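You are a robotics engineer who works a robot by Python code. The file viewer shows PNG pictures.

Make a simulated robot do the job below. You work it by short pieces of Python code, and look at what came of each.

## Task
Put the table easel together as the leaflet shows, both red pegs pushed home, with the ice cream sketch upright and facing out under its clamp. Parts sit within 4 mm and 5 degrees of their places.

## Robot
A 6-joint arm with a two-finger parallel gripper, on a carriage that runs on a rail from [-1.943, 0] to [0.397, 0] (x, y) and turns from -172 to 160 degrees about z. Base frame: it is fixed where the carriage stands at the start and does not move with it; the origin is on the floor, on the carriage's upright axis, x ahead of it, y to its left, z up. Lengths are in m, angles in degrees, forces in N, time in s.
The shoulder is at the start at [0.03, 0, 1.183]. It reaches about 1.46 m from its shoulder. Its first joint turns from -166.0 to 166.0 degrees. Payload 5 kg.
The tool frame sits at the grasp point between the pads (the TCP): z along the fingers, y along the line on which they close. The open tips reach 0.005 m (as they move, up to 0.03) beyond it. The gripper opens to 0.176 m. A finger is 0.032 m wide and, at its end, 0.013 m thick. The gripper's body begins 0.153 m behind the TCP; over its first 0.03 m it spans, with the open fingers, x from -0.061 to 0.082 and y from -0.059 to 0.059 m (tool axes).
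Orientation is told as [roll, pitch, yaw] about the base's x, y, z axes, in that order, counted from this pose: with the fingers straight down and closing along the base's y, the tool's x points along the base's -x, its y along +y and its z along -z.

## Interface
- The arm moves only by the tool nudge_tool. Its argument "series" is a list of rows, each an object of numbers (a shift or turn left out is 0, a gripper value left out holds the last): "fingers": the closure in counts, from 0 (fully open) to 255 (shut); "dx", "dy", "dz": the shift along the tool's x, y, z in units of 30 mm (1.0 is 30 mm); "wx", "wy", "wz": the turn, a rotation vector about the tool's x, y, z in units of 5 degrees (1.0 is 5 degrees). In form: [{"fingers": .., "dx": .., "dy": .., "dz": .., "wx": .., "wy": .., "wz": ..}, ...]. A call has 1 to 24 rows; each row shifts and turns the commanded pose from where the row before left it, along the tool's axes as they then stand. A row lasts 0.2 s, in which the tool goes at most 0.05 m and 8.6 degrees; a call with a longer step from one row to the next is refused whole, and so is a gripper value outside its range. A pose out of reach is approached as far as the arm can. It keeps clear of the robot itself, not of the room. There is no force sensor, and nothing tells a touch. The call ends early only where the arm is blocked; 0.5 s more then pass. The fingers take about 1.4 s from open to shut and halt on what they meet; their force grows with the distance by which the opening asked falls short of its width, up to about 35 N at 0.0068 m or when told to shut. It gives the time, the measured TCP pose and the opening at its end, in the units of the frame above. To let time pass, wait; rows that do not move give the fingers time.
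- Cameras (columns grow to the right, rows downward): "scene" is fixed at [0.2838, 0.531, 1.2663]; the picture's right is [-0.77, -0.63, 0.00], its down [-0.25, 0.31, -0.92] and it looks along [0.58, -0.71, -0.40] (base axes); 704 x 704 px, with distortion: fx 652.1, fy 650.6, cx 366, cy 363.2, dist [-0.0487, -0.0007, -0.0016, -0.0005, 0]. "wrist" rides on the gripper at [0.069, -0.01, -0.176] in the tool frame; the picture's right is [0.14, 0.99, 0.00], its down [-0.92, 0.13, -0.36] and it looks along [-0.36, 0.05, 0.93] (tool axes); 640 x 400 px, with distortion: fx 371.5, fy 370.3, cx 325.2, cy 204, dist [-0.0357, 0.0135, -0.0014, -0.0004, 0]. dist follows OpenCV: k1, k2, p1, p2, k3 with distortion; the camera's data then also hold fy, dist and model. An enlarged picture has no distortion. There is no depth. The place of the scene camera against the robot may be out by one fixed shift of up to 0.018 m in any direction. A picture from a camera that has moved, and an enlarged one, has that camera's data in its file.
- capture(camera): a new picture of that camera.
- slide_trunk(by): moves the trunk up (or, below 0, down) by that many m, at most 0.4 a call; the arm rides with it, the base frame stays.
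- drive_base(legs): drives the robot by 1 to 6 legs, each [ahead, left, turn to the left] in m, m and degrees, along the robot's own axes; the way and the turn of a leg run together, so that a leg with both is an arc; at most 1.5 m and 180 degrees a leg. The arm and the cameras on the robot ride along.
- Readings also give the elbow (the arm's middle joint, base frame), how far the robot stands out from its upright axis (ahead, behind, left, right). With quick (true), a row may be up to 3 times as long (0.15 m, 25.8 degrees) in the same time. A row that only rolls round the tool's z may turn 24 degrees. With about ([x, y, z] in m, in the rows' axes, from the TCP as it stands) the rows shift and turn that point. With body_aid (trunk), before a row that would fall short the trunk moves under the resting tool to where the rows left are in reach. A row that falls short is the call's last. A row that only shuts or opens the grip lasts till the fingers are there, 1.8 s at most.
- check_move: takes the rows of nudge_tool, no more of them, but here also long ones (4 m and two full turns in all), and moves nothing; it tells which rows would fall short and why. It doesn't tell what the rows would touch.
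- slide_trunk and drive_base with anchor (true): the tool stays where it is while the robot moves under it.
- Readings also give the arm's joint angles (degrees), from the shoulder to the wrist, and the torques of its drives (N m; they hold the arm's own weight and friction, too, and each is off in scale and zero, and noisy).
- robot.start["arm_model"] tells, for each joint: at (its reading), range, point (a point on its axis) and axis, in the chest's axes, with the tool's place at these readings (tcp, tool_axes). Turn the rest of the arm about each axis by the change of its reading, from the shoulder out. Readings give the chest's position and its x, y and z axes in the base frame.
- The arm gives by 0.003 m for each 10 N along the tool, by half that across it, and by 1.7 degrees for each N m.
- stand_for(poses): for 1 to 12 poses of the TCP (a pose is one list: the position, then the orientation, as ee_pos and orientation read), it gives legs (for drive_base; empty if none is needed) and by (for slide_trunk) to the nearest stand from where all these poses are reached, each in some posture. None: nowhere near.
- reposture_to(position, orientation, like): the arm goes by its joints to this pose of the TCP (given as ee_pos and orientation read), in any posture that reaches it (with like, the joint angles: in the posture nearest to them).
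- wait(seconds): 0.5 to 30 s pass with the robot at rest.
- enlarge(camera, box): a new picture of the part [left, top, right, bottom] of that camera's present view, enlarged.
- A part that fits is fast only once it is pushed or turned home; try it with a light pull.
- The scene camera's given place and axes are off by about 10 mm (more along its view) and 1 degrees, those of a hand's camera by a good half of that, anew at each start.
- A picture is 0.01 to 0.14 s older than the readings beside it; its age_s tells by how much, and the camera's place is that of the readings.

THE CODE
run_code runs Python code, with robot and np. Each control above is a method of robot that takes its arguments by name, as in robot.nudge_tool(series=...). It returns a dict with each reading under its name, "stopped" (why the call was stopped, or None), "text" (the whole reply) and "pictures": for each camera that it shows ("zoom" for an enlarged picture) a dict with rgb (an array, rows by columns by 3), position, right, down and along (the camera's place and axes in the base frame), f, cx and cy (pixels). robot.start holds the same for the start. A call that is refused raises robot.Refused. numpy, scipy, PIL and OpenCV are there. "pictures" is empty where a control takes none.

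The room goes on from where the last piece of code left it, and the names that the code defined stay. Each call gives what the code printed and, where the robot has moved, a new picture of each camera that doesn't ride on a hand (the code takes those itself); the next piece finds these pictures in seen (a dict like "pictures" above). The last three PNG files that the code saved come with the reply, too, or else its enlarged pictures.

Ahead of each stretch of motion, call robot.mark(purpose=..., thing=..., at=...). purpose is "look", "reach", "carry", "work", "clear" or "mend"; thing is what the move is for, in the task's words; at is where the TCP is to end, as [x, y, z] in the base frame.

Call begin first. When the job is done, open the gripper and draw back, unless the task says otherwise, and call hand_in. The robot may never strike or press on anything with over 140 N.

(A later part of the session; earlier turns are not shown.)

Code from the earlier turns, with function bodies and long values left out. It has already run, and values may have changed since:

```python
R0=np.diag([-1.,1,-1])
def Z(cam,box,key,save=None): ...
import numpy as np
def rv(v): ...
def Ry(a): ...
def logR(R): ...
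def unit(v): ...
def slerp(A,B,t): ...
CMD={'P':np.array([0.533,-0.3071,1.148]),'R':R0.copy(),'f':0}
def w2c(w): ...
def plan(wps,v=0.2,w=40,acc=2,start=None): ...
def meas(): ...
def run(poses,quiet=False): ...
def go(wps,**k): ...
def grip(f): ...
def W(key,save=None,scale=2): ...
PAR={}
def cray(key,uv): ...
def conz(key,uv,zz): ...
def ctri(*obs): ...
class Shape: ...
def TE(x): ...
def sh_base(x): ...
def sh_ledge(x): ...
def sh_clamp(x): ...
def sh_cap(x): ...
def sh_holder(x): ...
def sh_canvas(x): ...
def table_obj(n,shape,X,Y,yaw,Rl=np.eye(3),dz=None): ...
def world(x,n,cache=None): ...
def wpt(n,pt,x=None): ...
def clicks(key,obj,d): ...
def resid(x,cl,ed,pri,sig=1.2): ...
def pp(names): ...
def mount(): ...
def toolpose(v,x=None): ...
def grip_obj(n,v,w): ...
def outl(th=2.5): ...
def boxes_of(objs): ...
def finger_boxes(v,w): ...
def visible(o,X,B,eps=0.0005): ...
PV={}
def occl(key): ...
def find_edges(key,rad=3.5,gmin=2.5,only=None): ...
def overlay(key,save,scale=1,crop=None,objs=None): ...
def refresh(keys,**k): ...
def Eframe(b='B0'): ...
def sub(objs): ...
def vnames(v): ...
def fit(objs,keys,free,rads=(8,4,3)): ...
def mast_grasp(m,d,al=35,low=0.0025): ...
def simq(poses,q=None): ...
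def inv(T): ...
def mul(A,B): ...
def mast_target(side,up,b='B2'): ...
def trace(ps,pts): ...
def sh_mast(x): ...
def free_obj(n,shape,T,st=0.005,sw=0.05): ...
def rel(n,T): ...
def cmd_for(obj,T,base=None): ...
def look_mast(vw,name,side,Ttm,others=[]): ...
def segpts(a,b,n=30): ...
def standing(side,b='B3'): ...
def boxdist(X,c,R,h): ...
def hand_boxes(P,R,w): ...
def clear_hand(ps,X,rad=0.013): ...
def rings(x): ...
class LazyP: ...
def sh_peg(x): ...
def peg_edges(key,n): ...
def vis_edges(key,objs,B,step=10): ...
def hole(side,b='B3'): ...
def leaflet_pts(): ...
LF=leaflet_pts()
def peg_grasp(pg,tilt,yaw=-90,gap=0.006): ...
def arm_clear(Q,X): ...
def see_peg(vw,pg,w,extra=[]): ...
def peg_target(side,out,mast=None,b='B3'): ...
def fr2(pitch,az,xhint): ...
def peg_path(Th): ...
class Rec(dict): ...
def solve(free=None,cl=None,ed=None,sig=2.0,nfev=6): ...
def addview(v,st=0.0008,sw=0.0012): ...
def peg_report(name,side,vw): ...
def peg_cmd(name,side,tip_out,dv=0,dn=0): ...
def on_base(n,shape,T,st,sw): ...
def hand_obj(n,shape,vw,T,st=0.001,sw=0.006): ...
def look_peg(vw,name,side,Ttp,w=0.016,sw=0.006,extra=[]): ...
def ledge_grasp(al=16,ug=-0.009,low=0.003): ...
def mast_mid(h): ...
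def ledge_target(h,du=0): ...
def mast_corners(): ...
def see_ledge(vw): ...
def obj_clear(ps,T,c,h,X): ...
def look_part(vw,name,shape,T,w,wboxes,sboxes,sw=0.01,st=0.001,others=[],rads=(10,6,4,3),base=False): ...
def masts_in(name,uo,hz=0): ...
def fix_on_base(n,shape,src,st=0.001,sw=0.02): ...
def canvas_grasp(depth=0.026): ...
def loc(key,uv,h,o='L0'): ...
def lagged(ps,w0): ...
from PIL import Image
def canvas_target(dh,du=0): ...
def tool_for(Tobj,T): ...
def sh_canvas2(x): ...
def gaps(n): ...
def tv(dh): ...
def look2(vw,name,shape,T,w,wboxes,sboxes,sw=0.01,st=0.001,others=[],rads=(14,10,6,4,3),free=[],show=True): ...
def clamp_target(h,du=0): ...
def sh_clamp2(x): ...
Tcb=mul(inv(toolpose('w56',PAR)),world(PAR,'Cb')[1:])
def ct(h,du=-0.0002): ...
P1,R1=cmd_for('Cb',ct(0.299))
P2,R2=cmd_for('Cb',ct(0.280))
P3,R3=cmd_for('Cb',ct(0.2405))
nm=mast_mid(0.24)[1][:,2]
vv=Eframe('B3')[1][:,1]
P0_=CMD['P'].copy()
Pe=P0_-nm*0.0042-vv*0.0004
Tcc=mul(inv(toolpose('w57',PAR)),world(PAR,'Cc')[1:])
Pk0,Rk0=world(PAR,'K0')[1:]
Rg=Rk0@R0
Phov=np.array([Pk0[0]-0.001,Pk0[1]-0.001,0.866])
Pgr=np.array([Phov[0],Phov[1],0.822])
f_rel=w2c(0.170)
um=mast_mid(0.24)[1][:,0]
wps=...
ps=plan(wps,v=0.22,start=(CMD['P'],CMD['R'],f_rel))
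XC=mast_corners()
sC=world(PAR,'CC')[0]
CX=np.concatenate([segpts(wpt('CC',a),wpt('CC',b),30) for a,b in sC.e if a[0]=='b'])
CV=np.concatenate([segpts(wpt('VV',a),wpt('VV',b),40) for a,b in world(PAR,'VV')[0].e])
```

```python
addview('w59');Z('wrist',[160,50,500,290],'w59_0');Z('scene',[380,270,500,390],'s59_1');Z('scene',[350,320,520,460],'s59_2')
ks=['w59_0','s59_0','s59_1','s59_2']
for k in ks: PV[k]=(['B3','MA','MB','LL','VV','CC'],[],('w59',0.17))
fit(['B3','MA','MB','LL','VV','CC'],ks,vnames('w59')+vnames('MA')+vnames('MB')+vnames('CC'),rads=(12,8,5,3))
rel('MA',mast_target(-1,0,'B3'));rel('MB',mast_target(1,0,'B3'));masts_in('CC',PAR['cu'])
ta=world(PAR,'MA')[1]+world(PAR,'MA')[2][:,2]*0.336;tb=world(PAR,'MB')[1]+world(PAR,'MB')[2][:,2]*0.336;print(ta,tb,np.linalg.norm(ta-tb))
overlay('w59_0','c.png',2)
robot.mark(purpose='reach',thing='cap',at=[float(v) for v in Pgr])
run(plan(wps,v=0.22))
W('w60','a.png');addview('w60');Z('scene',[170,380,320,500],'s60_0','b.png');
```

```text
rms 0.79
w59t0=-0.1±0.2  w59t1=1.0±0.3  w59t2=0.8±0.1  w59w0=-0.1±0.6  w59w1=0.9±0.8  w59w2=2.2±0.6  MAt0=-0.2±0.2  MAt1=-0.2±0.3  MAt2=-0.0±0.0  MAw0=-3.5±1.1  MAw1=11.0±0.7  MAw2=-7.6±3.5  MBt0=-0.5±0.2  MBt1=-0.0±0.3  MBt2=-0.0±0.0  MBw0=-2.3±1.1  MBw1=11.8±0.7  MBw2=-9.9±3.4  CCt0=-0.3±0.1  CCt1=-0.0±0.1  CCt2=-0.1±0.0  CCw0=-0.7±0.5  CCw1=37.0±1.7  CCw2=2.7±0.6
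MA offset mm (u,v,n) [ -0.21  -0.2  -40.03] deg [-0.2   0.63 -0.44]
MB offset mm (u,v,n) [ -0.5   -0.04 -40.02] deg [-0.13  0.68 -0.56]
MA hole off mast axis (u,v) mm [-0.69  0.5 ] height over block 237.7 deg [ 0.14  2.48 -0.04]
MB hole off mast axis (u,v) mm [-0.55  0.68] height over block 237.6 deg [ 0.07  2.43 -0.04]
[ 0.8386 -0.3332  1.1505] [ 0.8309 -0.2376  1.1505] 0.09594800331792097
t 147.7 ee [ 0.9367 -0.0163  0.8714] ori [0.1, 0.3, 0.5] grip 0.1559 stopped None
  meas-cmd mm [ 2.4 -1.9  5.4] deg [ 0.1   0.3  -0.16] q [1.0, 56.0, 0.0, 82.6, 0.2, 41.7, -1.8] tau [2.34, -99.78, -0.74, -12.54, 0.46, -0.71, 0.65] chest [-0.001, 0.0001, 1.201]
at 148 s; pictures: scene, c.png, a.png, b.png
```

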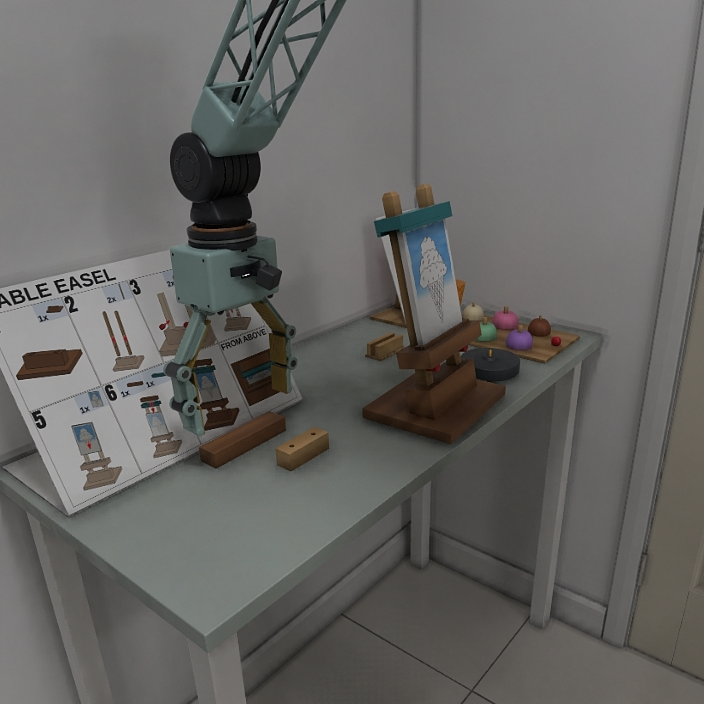

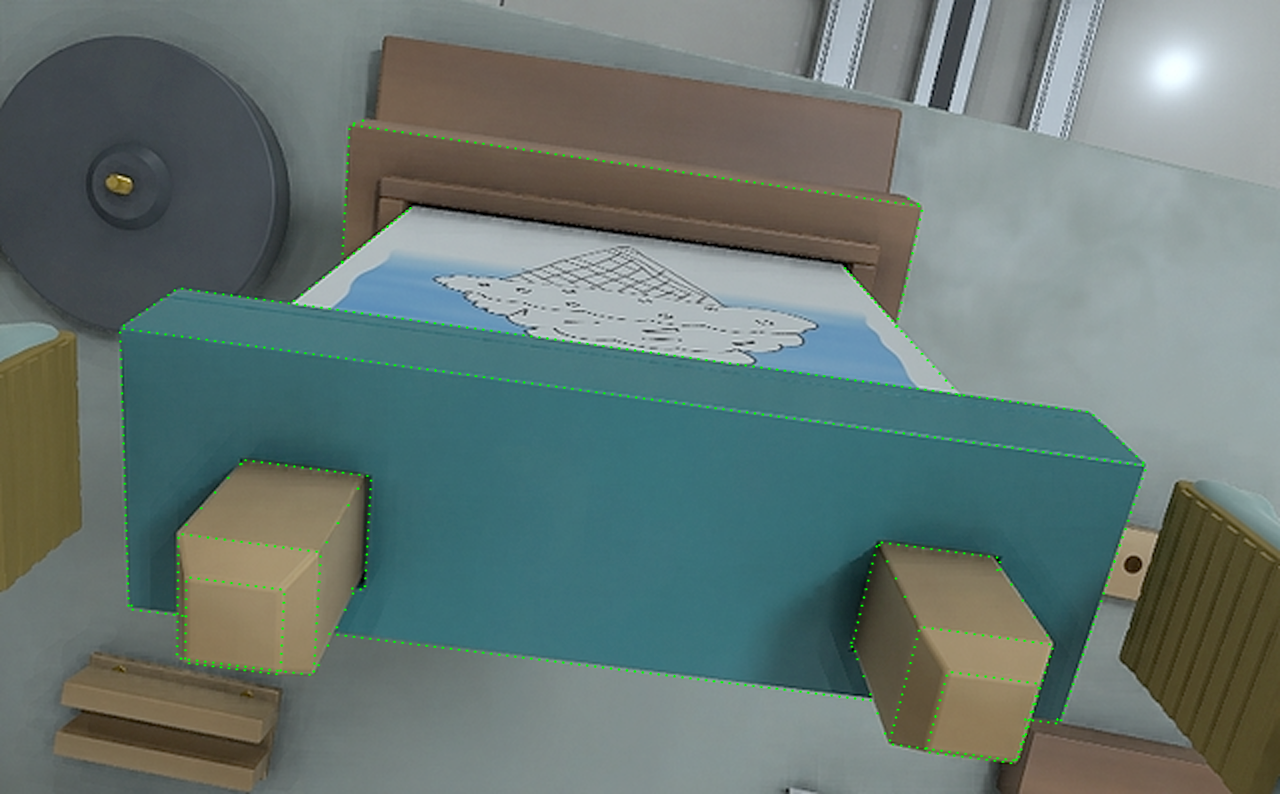

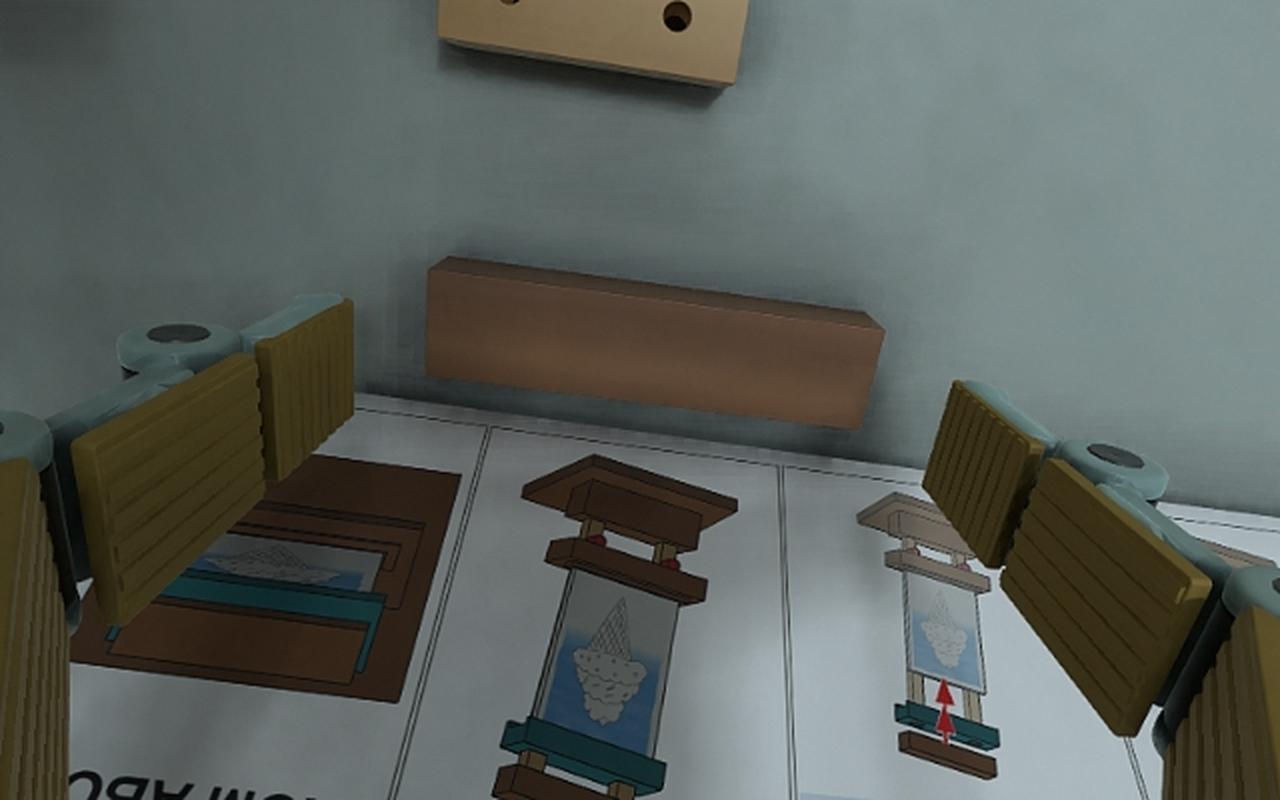

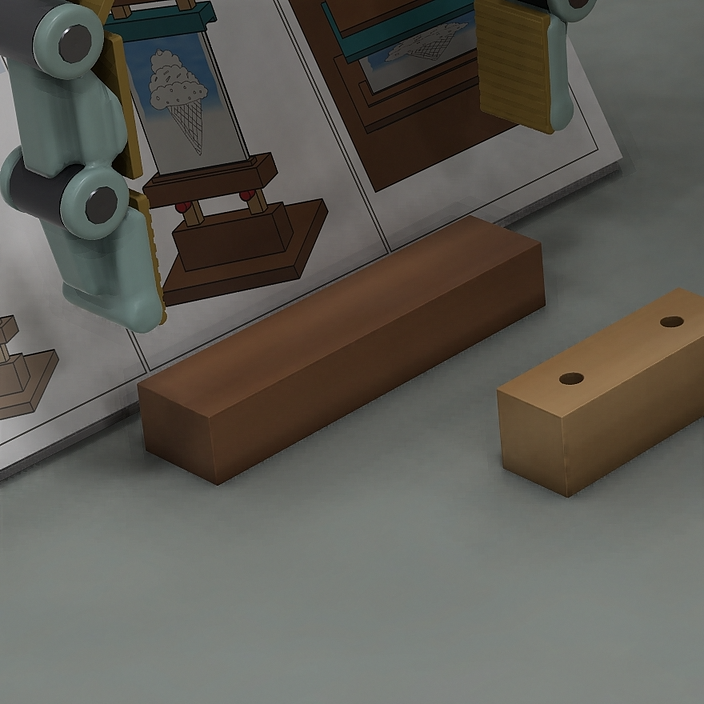

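```python
Z('wrist',[190,100,470,250],'w60_0')
ks=['w60_0','s60_0']
for k in ks: PV[k]=(['K0'],[],('w60',0.156))
fit(['K0'],ks,vnames('w60')+['K0x','K0y','K0a','ka','kb'],rads=(10,6,4,3))
Tt=toolpose('w60',PAR);Tk_=mul(inv(Tt),world(PAR,'K0')[1:]);print(Tt[0],Tk_[0],np.degrees(logR(Tk_[1]@R0)))
d=world(PAR,'K0')[1]+np.array([0.0005,0.0003,0.0245])-Tt[0];print(d)
P2=CMD['P']+d;P1=P2.copy();P1[2]=CMD['P'][2]-0.015
Rn=world(PAR,'K0')[2]@R0@Tt[1].T@CMD['R']
go([dict(P=P1,R=Rn,r=0.01),dict(P=P2)],v=0.08)
W('w61','a.png');addview('w61')
Z('scene',[170,380,320,500],'s61_0','b.png')
Z('wrist',[150,110,500,300],'w61_0');PV['w61_0']=(['K0'],[],('w61',0.156))
fit(['K0'],['w61_0'],vnames('w61'),rads=(10,6,4,3))
Tt=toolpose('w61',PAR);Tk_=mul(inv(Tt),world(PAR,'K0')[1:]);print(Tt[0],Tk_[0],np.degrees(logR(Tk_[1]@R0)))
```

```text
rms 0.66
w60t0=0.3±0.3  w60t1=0.1±0.3  w60t2=0.3±0.3  w60w0=-0.2±1.1  w60w1=-0.1±1.1  w60w2=0.4±1.0  K0x=935.1±0.1  K0y=-13.5±0.1  K0a=13.0±1.2  ka=17.0±0.0  kb=70.1±0.1
[ 0.9369 -0.0137  0.8715] [0.0015 0.0001 0.0729] [ 0.1318 -0.237  -0.1894]
[-0.0013  0.0005 -0.0484]
t 149.4 ee [ 0.9361 -0.0162  0.8215] ori [-0.2, -0.1, 0.6] grip 0.1559 stopped None
  meas-cmd mm [ 3.1 -2.3  3.9] deg [-0.07  0.14 -0.25] q [0.9, 59.0, 0.0, 82.9, -0.4, 38.0, -1.2] tau [2.74, -102.61, -1.47, -12.56, 0.45, -0.85, 0.98] chest [-0.0011, 0.0001, 1.201]
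rms 0.3
w61t0=1.6±0.2  w61t1=0.3±0.2  w61t2=0.5±0.1  w61w0=-0.8±1.1  w61w1=-0.0±1.1  w61w2=0.2±0.8
[ 0.9356 -0.0134  0.8216] [ 0.0004 -0.      0.0229] [-0.138   0.0561 -0.1862]
at 149 s; pictures: scene, a.png, b.png
```

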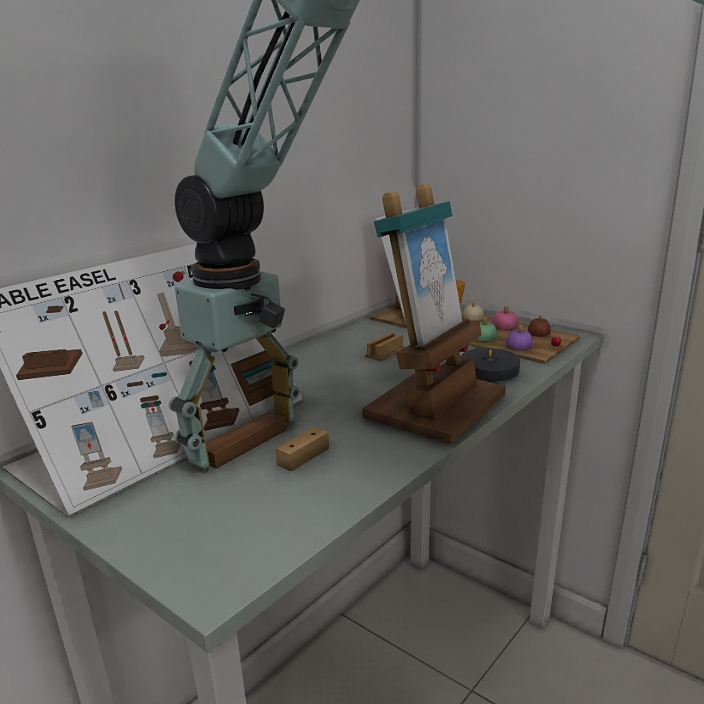

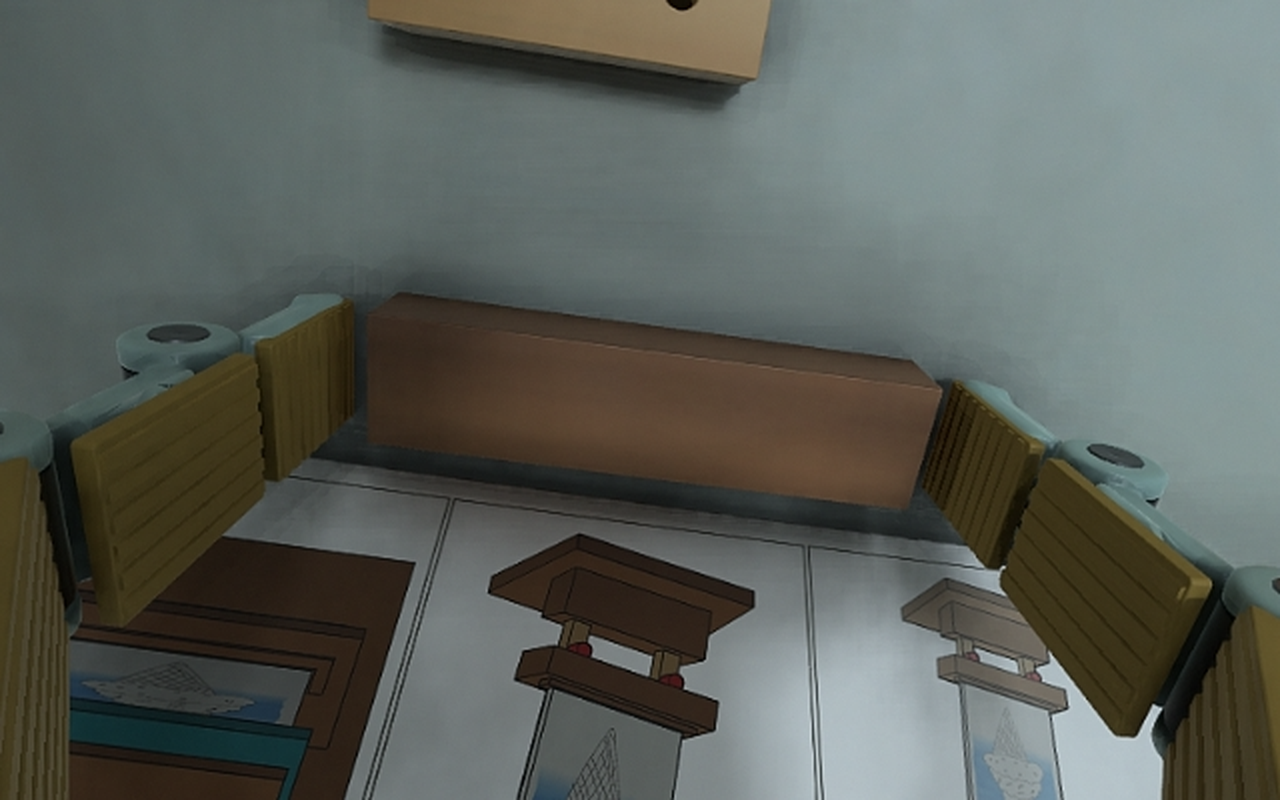

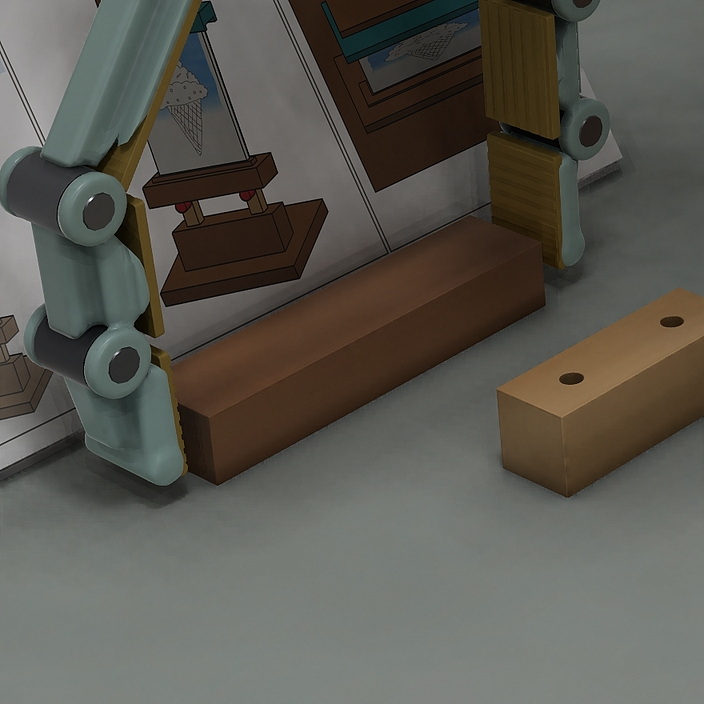

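```python
grip(255)
W('w62','a.png');addview('w62')
Z('scene',[170,380,320,500],'s62_0','b.png');Z('wrist',[150,110,500,300],'w62_0')
def sh_cap2(x):
    s=Shape();s.box('b',[-x['ka'],-x['kb'],0],[x['ka'],x['kb'],x['kh']],edges='tvb');return s
hand_obj('Ka',sh_cap,'w62',Tk_,st=0.002,sw=0.003)
for k in ('w62_0','s62_0'): PV[k]=(['Ka'],[],('w62',0.14))
fit(['Ka'],['w62_0','s62_0'],vnames('w62')+vnames('Ka'),rads=(10,6,4,3))
Tt=toolpose('w62',PAR);Tk2=mul(inv(Tt),world(PAR,'Ka')[1:]);print(Tt[0],Tk2[0],np.degrees(logR(Tk2[1]@R0)))
def cap_target(h,du=0):
    P,R=mast_mid(h);return (P+R[:,0]*du,R)
off=np.array([0.001,0.0005,0.004])
Ph,Rh=tool_for(cap_target(0.296+0.035),Tk2);Ph=Ph-off;print(Ph)
wps=[dict(P=CMD['P']+[-0.005,0,0.07],r=0.04,v=0.12),dict(P=[0.885,-0.05,1.18],R=slerp(CMD['R'],Rh,0.7),r=0.1),dict(P=Ph+[0.008,0.11,0.018],R=Rh,r=0.06),dict(P=Ph,R=Rh,v=0.15)]
ps=plan(wps,v=0.22);Q=simq(ps);XC=mast_corners()
ps_=[(P,R,w2c(0.14)) for P,R,f in ps]
for X in (XC,CX,LF): print(np.round(clear_hand(ps_,X,0),3))
obj_clear(ps,Tk2,[0,0,0.012],[0.017,0.07,0.012],XC)
print(np.round([p[0] for p in ps],3))
```

```text
t 150.4 ee [ 0.9363 -0.0162  0.8217] ori [-0.2, -0.2, 0.6] grip 0.14 stopped None
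  meas-cmd mm [ 3.3 -2.3  4.1] deg [-0.07  0.04 -0.25] q [0.9, 59.0, 0.0, 83.0, -0.3, 37.9, -1.2] tau [2.62, -101.27, 0.85, -14.4, 0.68, -0.66, 1.03] chest [-0.001, 0.0001, 1.201]
rms 0.87
w62t0=0.2±0.5  w62t1=1.0±0.5  w62t2=1.5±0.4  w62w0=-1.7±1.1  w62w1=-0.7±1.1  w62w2=0.5±1.0  Kat0=-0.1±0.1  Kat1=0.1±0.1  Kat2=-0.1±0.2  Kaw0=-4.3±2.0  Kaw1=-6.7±2.4  Kaw2=-3.4±1.2
[ 0.9346 -0.0128  0.8228] [0.0006 0.0001 0.023 ] [ 0.1084 -0.3274  0.0083]
[ 0.847  -0.2848  1.2029]
18 rows; end q [ 17.  43.   0.  67.  -5.  82. -21.] min [  1.  41.   0.  67.  -5.  38. -21.] max [17. 58.  0. 84. -0. 82. -2.] max step [2. 2. 0. 2. 1. 5. 3.]
hand clearance 0.046 at row 17
[0.164 0.164 0.162 0.155 0.143 0.13  0.118 0.108 0.097 0.086 0.072 0.057 0.059 0.063 0.057 0.05  0.046 0.046]
hand clearance 0.073 at row 17
[0.145 0.145 0.142 0.14  0.125 0.11  0.099 0.09  0.082 0.08  0.077 0.08  0.087 0.088 0.084 0.078 0.075 0.073]
hand clearance 0.021 at row 0
[0.021 0.029 0.043 0.061 0.086 0.112 0.138 0.164 0.19  0.216 0.24  0.259 0.275 0.285 0.287 0.287 0.288 0.288]
object clearance [0.208 0.205 0.2   0.191 0.179 0.165 0.151 0.138 0.125 0.106 0.081 0.057 0.051 0.052 0.048 0.042 0.039 0.037]
[[ 0.932 -0.014  0.826]
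 [ 0.931 -0.014  0.841]
 [ 0.929 -0.014  0.866]
 [ 0.926 -0.016  0.898]
 [ 0.92  -0.02   0.939]
 [ 0.914 -0.026  0.981]
 [ 0.908 -0.031  1.024]
 [ 0.902 -0.036  1.067]
 [ 0.895 -0.043  1.11 ]
 [ 0.887 -0.057  1.15 ]
 [ 0.878 -0.083  1.184]
 [ 0.868 -0.12   1.203]
 [ 0.86  -0.159  1.212]
 [ 0.855 -0.195  1.215]
 [ 0.851 -0.226  1.212]
 [ 0.849 -0.256  1.208]
 [ 0.848 -0.275  1.205]
 [ 0.847 -0.285  1.203]]
at 150 s; pictures: scene, a.png, b.png
```

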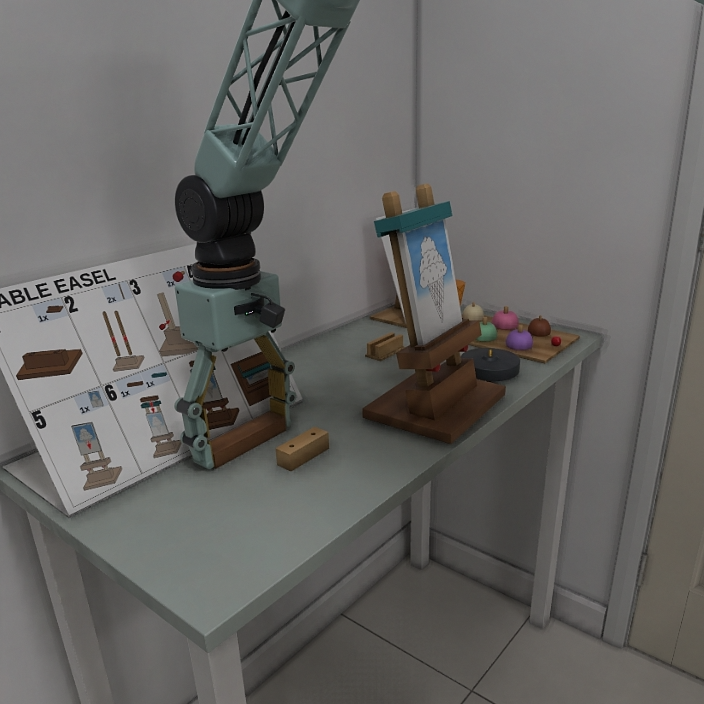

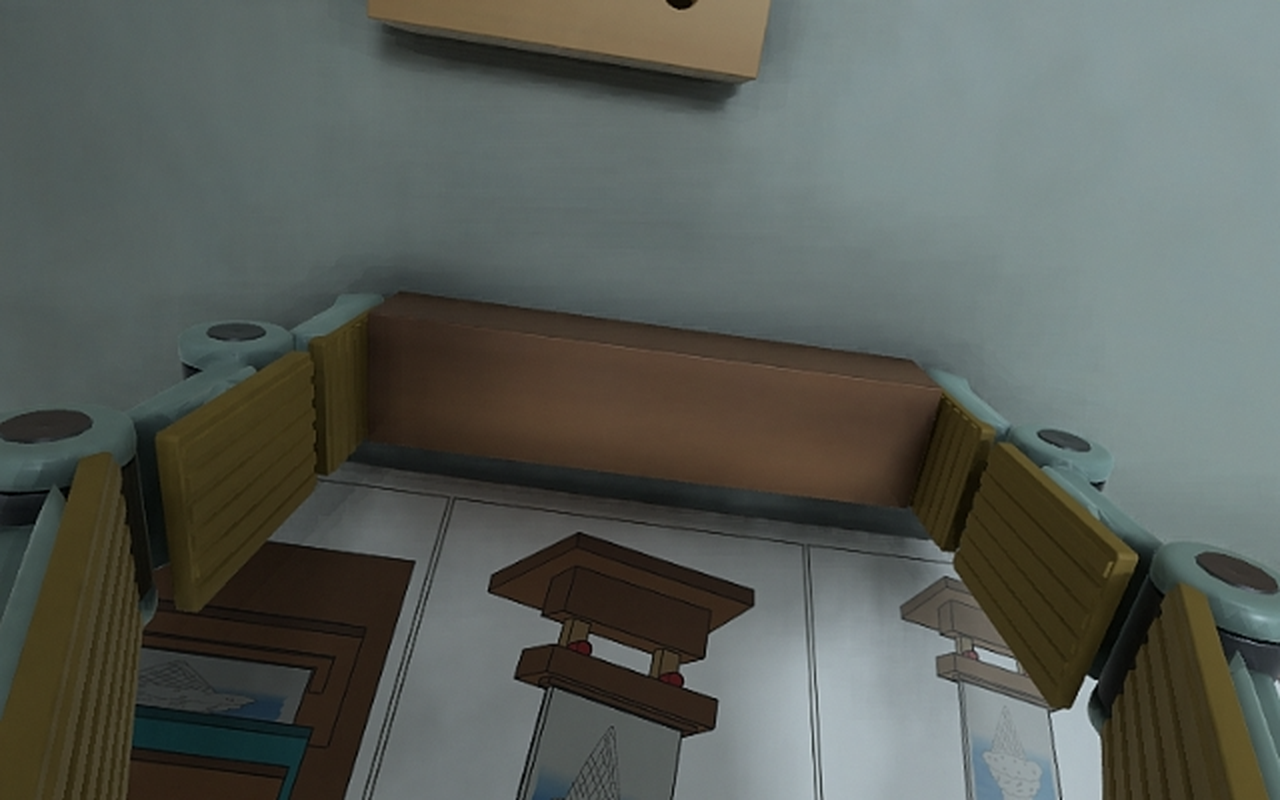

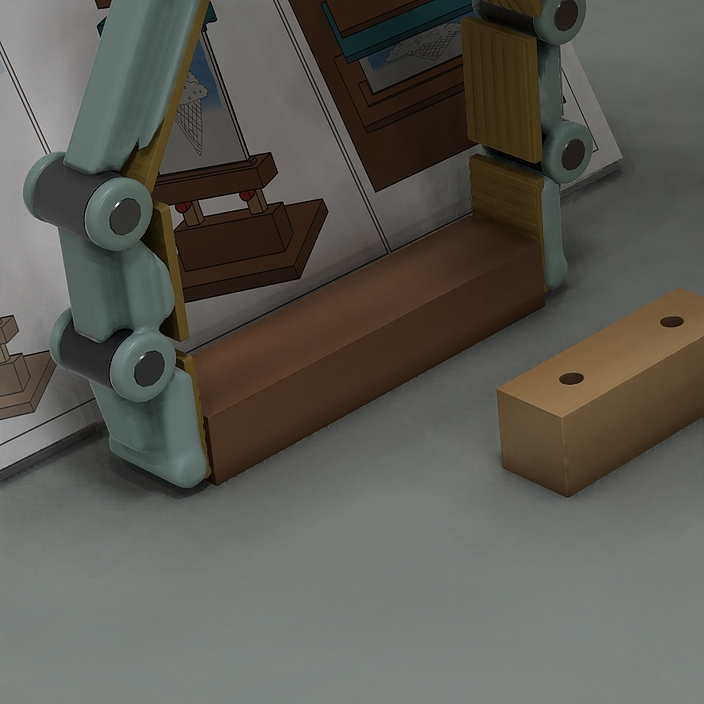

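```python
Tk2=(np.array([0.0005,0.0001,0.023]),R0.copy())
Ph,Rh=tool_for(cap_target(0.296+0.035),Tk2);Ph=Ph-off
robot.mark(purpose='carry',thing='cap',at=[float(v) for v in tool_for(cap_target(0.280),Tk2)[0]])
wps=[dict(P=CMD['P']+[-0.005,0,0.07],r=0.04,v=0.12),dict(P=[0.885,-0.05,1.18],R=slerp(CMD['R'],Rh,0.7),r=0.1),dict(P=Ph+[0.008,0.11,0.018],R=Rh,r=0.06),dict(P=Ph,R=Rh,v=0.15)]
go(wps,v=0.22)
ks=look2('w63','Kb',sh_cap2,Tk2,0.14,[[160,50,500,270],[230,50,420,180]],[[345,120,465,240],[380,270,500,390],[350,320,520,460]],others=['LL','VV','CC'],sw=0.004,st=0.0005,free=[],rads=(12,8,5,3))
masts_in('Kb',0)
p=Z('scene',[355,120,450,215],'s63_z');Image.fromarray(np.clip(255*(p['rgb']/255.)**0.6,0,255).astype(np.uint8)).resize((1408,1408),Image.BICUBIC).save('c.png')
```

```text
t 154.6 ee [ 0.8496 -0.2866  1.2075] ori [0.0, 12.9, 4.8] grip 0.14 stopped None
  meas-cmd mm [ 2.8 -1.9  4.5] deg [0.14 0.32 0.15] q [17.4, 43.0, 0.0, 66.3, -4.9, 82.5, -20.9] tau [3.52, -96.07, -0.96, -19.61, 0.38, -0.22, 0.89] chest [-0.0009, 0.0001, 1.201]
rms 0.72 base moved [ 0.    0.01 -0.16]
w63t0=1.3±0.1  w63t1=1.9±0.1  w63t2=1.9±0.1  w63w0=1.1±0.3  w63w1=2.4±0.3  w63w2=2.1±0.4  Kbt0=-0.0±0.0  Kbt1=-0.0±0.1  Kbt2=0.2±0.1  Kbw0=-1.1±1.1  Kbw1=7.2±1.7  Kbw2=1.1±0.6
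MA offset mm (u,v,n) [ -0.21  -0.2  -40.03] deg [-0.2   0.63 -0.44]
MB offset mm (u,v,n) [ -0.5   -0.04 -40.02] deg [-0.13  0.68 -0.56]
MA hole off mast axis (u,v) mm [ 0.54 -0.28] height over block 332.1 deg [0.18 0.67 0.05]
MB hole off mast axis (u,v) mm [0.44 0.01] height over block 332.0 deg [0.11 0.63 0.05]
at 155 s; pictures: scene, a.png, b.png, c.png
```

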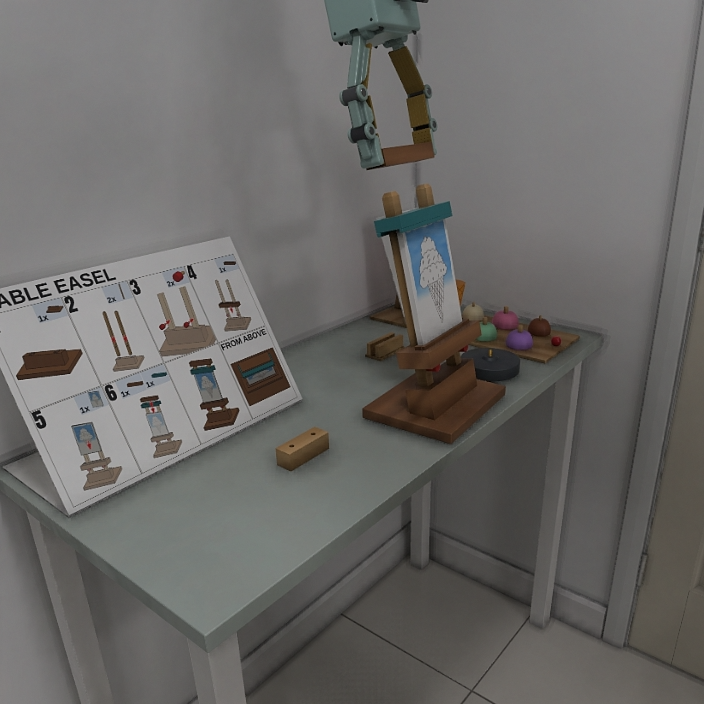

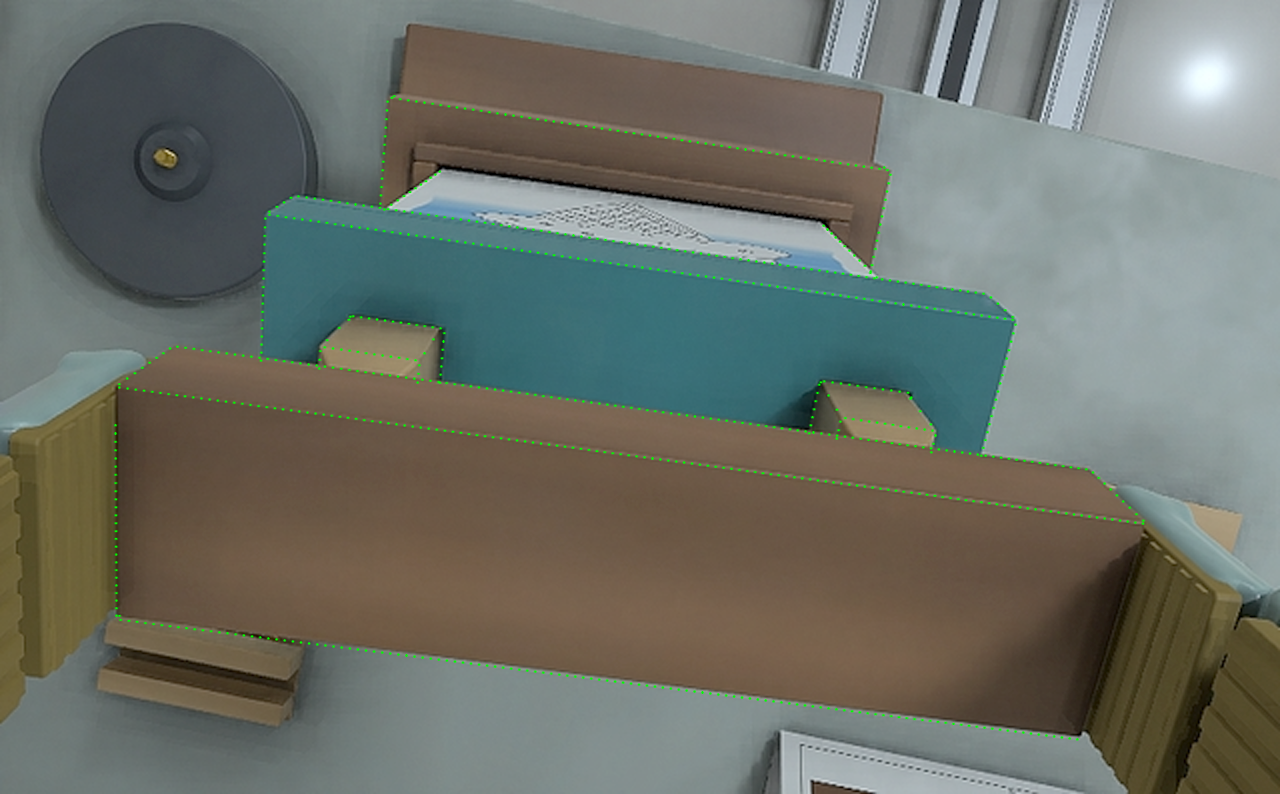

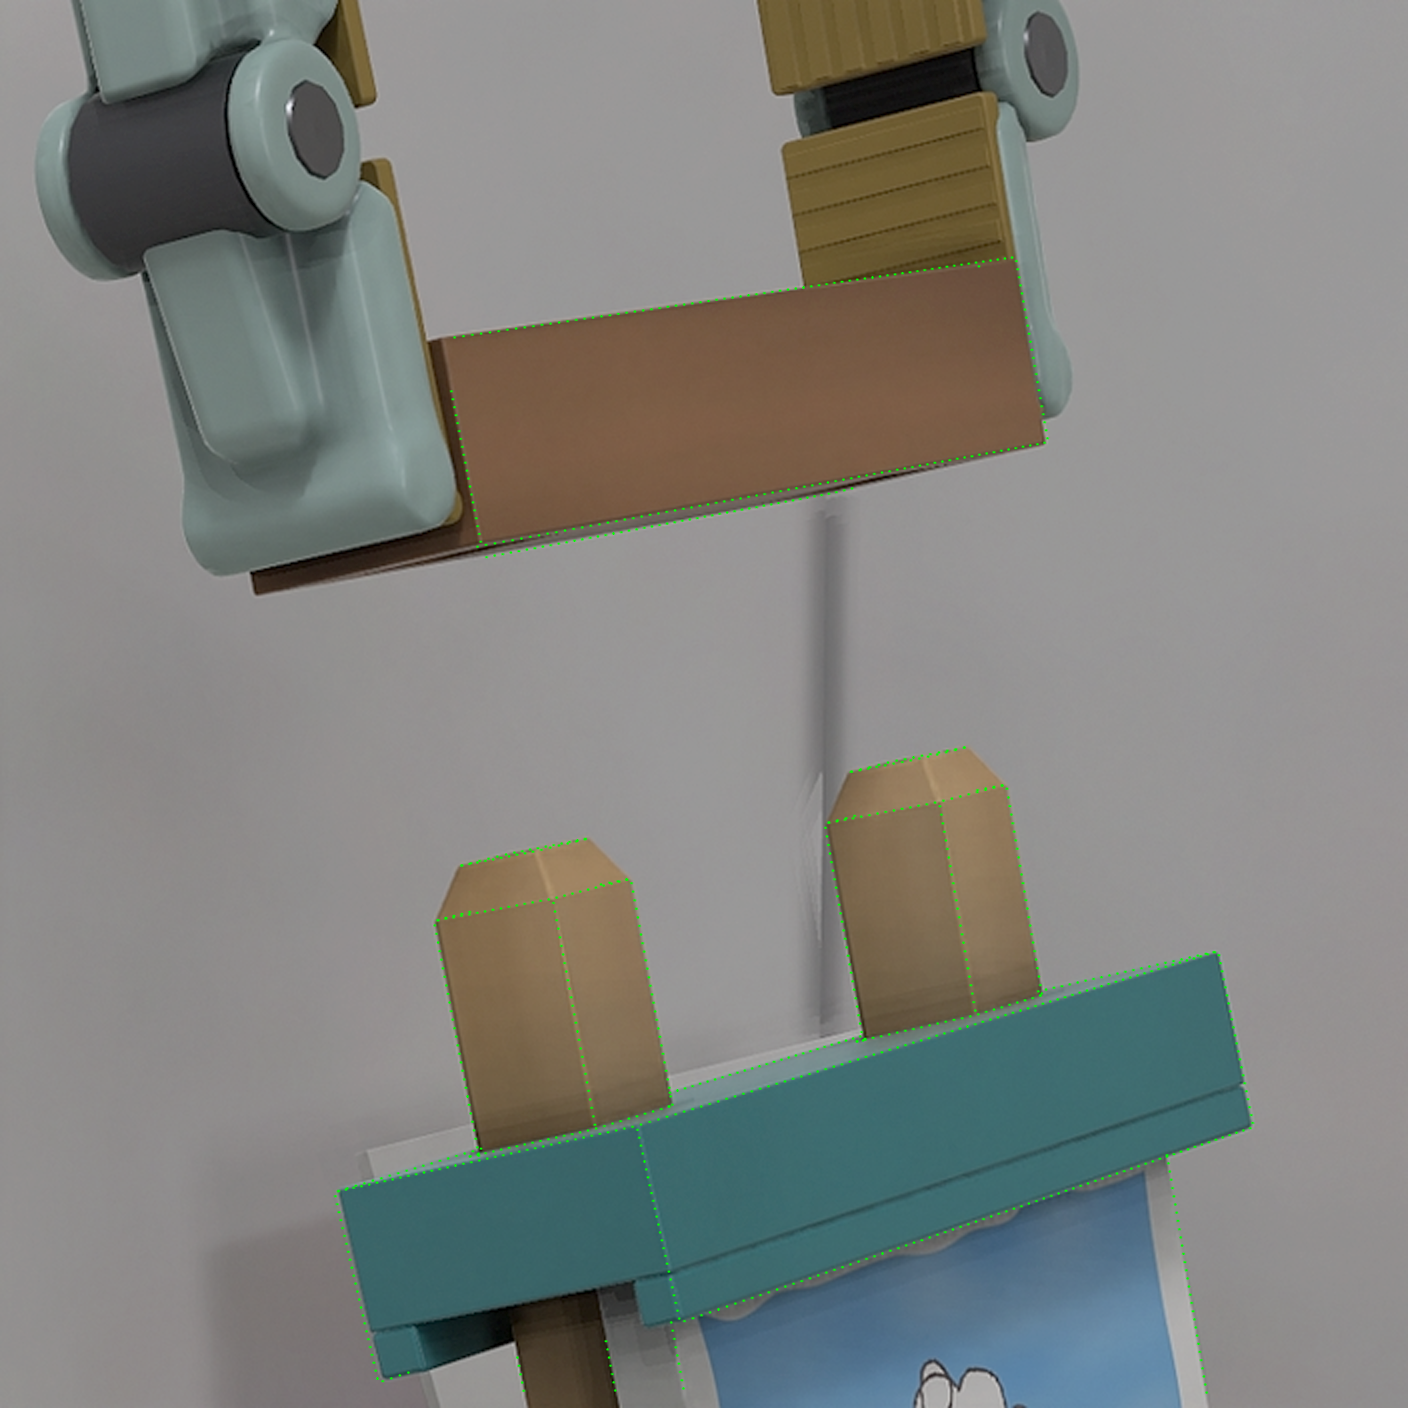

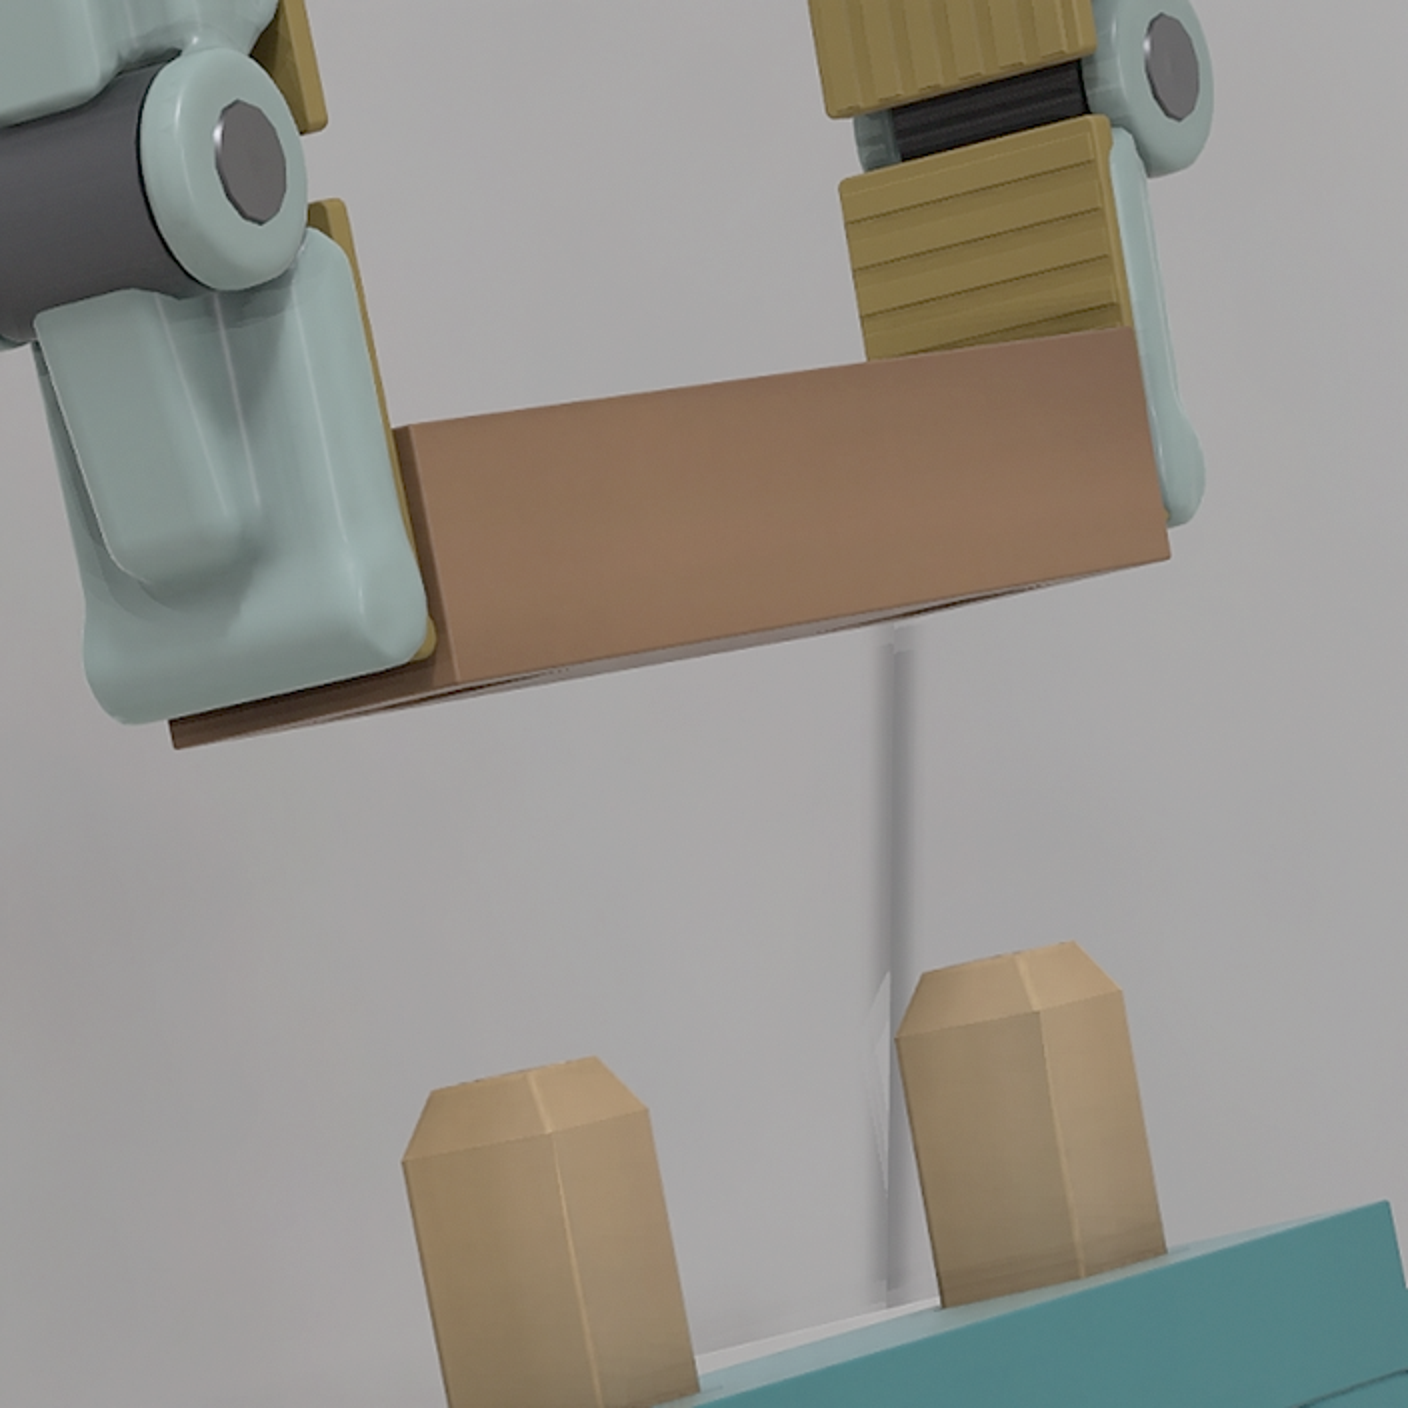

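```python
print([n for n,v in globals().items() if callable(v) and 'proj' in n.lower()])
Pk,Rk=world(PAR,'Kb')[1:]
for uv in [(305,721),(570,669),(820,627),(1050,582)]:
    pass
for g in (1,-1):
    X=np.array([Pk+Rk@np.array([a*0.0096,g*0.0481+b*0.0096,0]) for a in (-1,1) for b in (-1,1)])
    print(g,np.round(2*cproj('s63_z',X)+0.5) if 'cproj' in globals() else None)
X=np.array([Pk+Rk@np.array([a*PAR['ka'],b*PAR['kb'],0]) for a in (-1,1) for b in (-1,1)])
print(np.round(2*cproj('s63_z',X)+0.5) if 'cproj' in globals() else None)
```

```text
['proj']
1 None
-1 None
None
at 155 s; pictures: none, as the robot has not moved
```

```python
o,_=cray('s63_z',(0,0))
def pj(key,X):
    from scipy.optimize import least_squares
    def f(uv):
        o,d=cray(key,uv);e=unit(X-o)-unit(d);return e*1e4
    return least_squares(f,[350,350]).x
for g in (1,-1):
    print(g,[np.round(2*pj('s63_z',Pk+Rk@np.array([a*0.0096,g*0.0481+b*0.0096,0]))+0.5) for a in (-1,1) for b in (-1,1)])
print([np.round(2*pj('s63_z',Pk+Rk@np.array([a*PAR['ka'],b*PAR['kb'],0]))+0.5) for a in (-1,1) for b in (-1,1)])
```

```text
1 [array([572., 670.]), array([466., 689.]), array([412., 708.]), array([304., 727.])]
-1 [array([1057.,  581.]), array([966., 597.]), array([903., 617.]), array([810., 634.])]
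[array([1174.,  556.]), array([460., 687.]), array([902., 620.]), array([172., 755.])]
at 155 s; pictures: none, as the robot has not moved
```

```python
Tkb=mul(inv(toolpose('w63',PAR)),world(PAR,'Kb')[1:])
def kt(h,du=-0.0003):
    P,R=cap_target(h,du);return (P,R@rv(np.radians([0,0.25,0])))
P1,R1=cmd_for('Kb',kt(0.302));P2,R2=cmd_for('Kb',kt(0.277))
print(1000*(P1-CMD['P']),np.degrees(logR(CMD['R'].T@R1)))
ps=plan([dict(P=P1,R=R1,r=0.006,v=0.06),dict(P=P2,R=R2,v=0.022)]);print(len(ps))
run(ps)
ks=look2('w64','Kc',sh_cap2,Tkb,0.14,[[160,50,500,270],[230,50,420,180]],[[355,150,475,270],[380,270,500,390],[350,320,520,460]],others=['LL','VV','CC'],sw=0.004,st=0.001,free=[],rads=(16,12,8,5,3))
masts_in('Kc',0)
```

```text
[ -7.4285  -0.5016 -29.1136] [ 0.1451 -0.4008  0.0516]
10
t 156.8 ee [ 0.8373 -0.2864  1.1562] ori [-0.3, 12.1, 4.6] grip 0.14 stopped None
  meas-cmd mm [ 3.3 -0.6  6.8] deg [ 0.03 -0.09  0.03] q [17.7, 43.1, 0.0, 72.5, -5.0, 75.6, -20.6] tau [3.11, -83.18, -0.54, -14.69, 0.53, -0.19, 0.97] chest [-0.0012, 0.0003, 1.2011]
rms 0.62 base moved [-0.03  0.02  0.09]
w64t0=1.1±0.1  w64t1=0.0±0.2  w64t2=0.8±0.1  w64w0=0.6±0.3  w64w1=1.9±0.4  w64w2=2.5±0.5  Kct0=-0.1±0.1  Kct1=-0.2±0.1  Kct2=-0.1±0.1  Kcw0=-0.3±1.2  Kcw1=4.1±1.7  Kcw2=0.4±0.7
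MA offset mm (u,v,n) [ -0.21  -0.2  -40.03] deg [-0.2   0.63 -0.44]
MB offset mm (u,v,n) [ -0.5   -0.04 -40.02] deg [-0.13  0.68 -0.56]
MA hole off mast axis (u,v) mm [-0.53  0.05] height over block 281.0 deg [0.08 0.21 0.01]
MB hole off mast axis (u,v) mm [-0.52  0.28] height over block 280.8 deg [0.01 0.17 0.01]
at 157 s; pictures: scene, c.png, a.png, b.png
```

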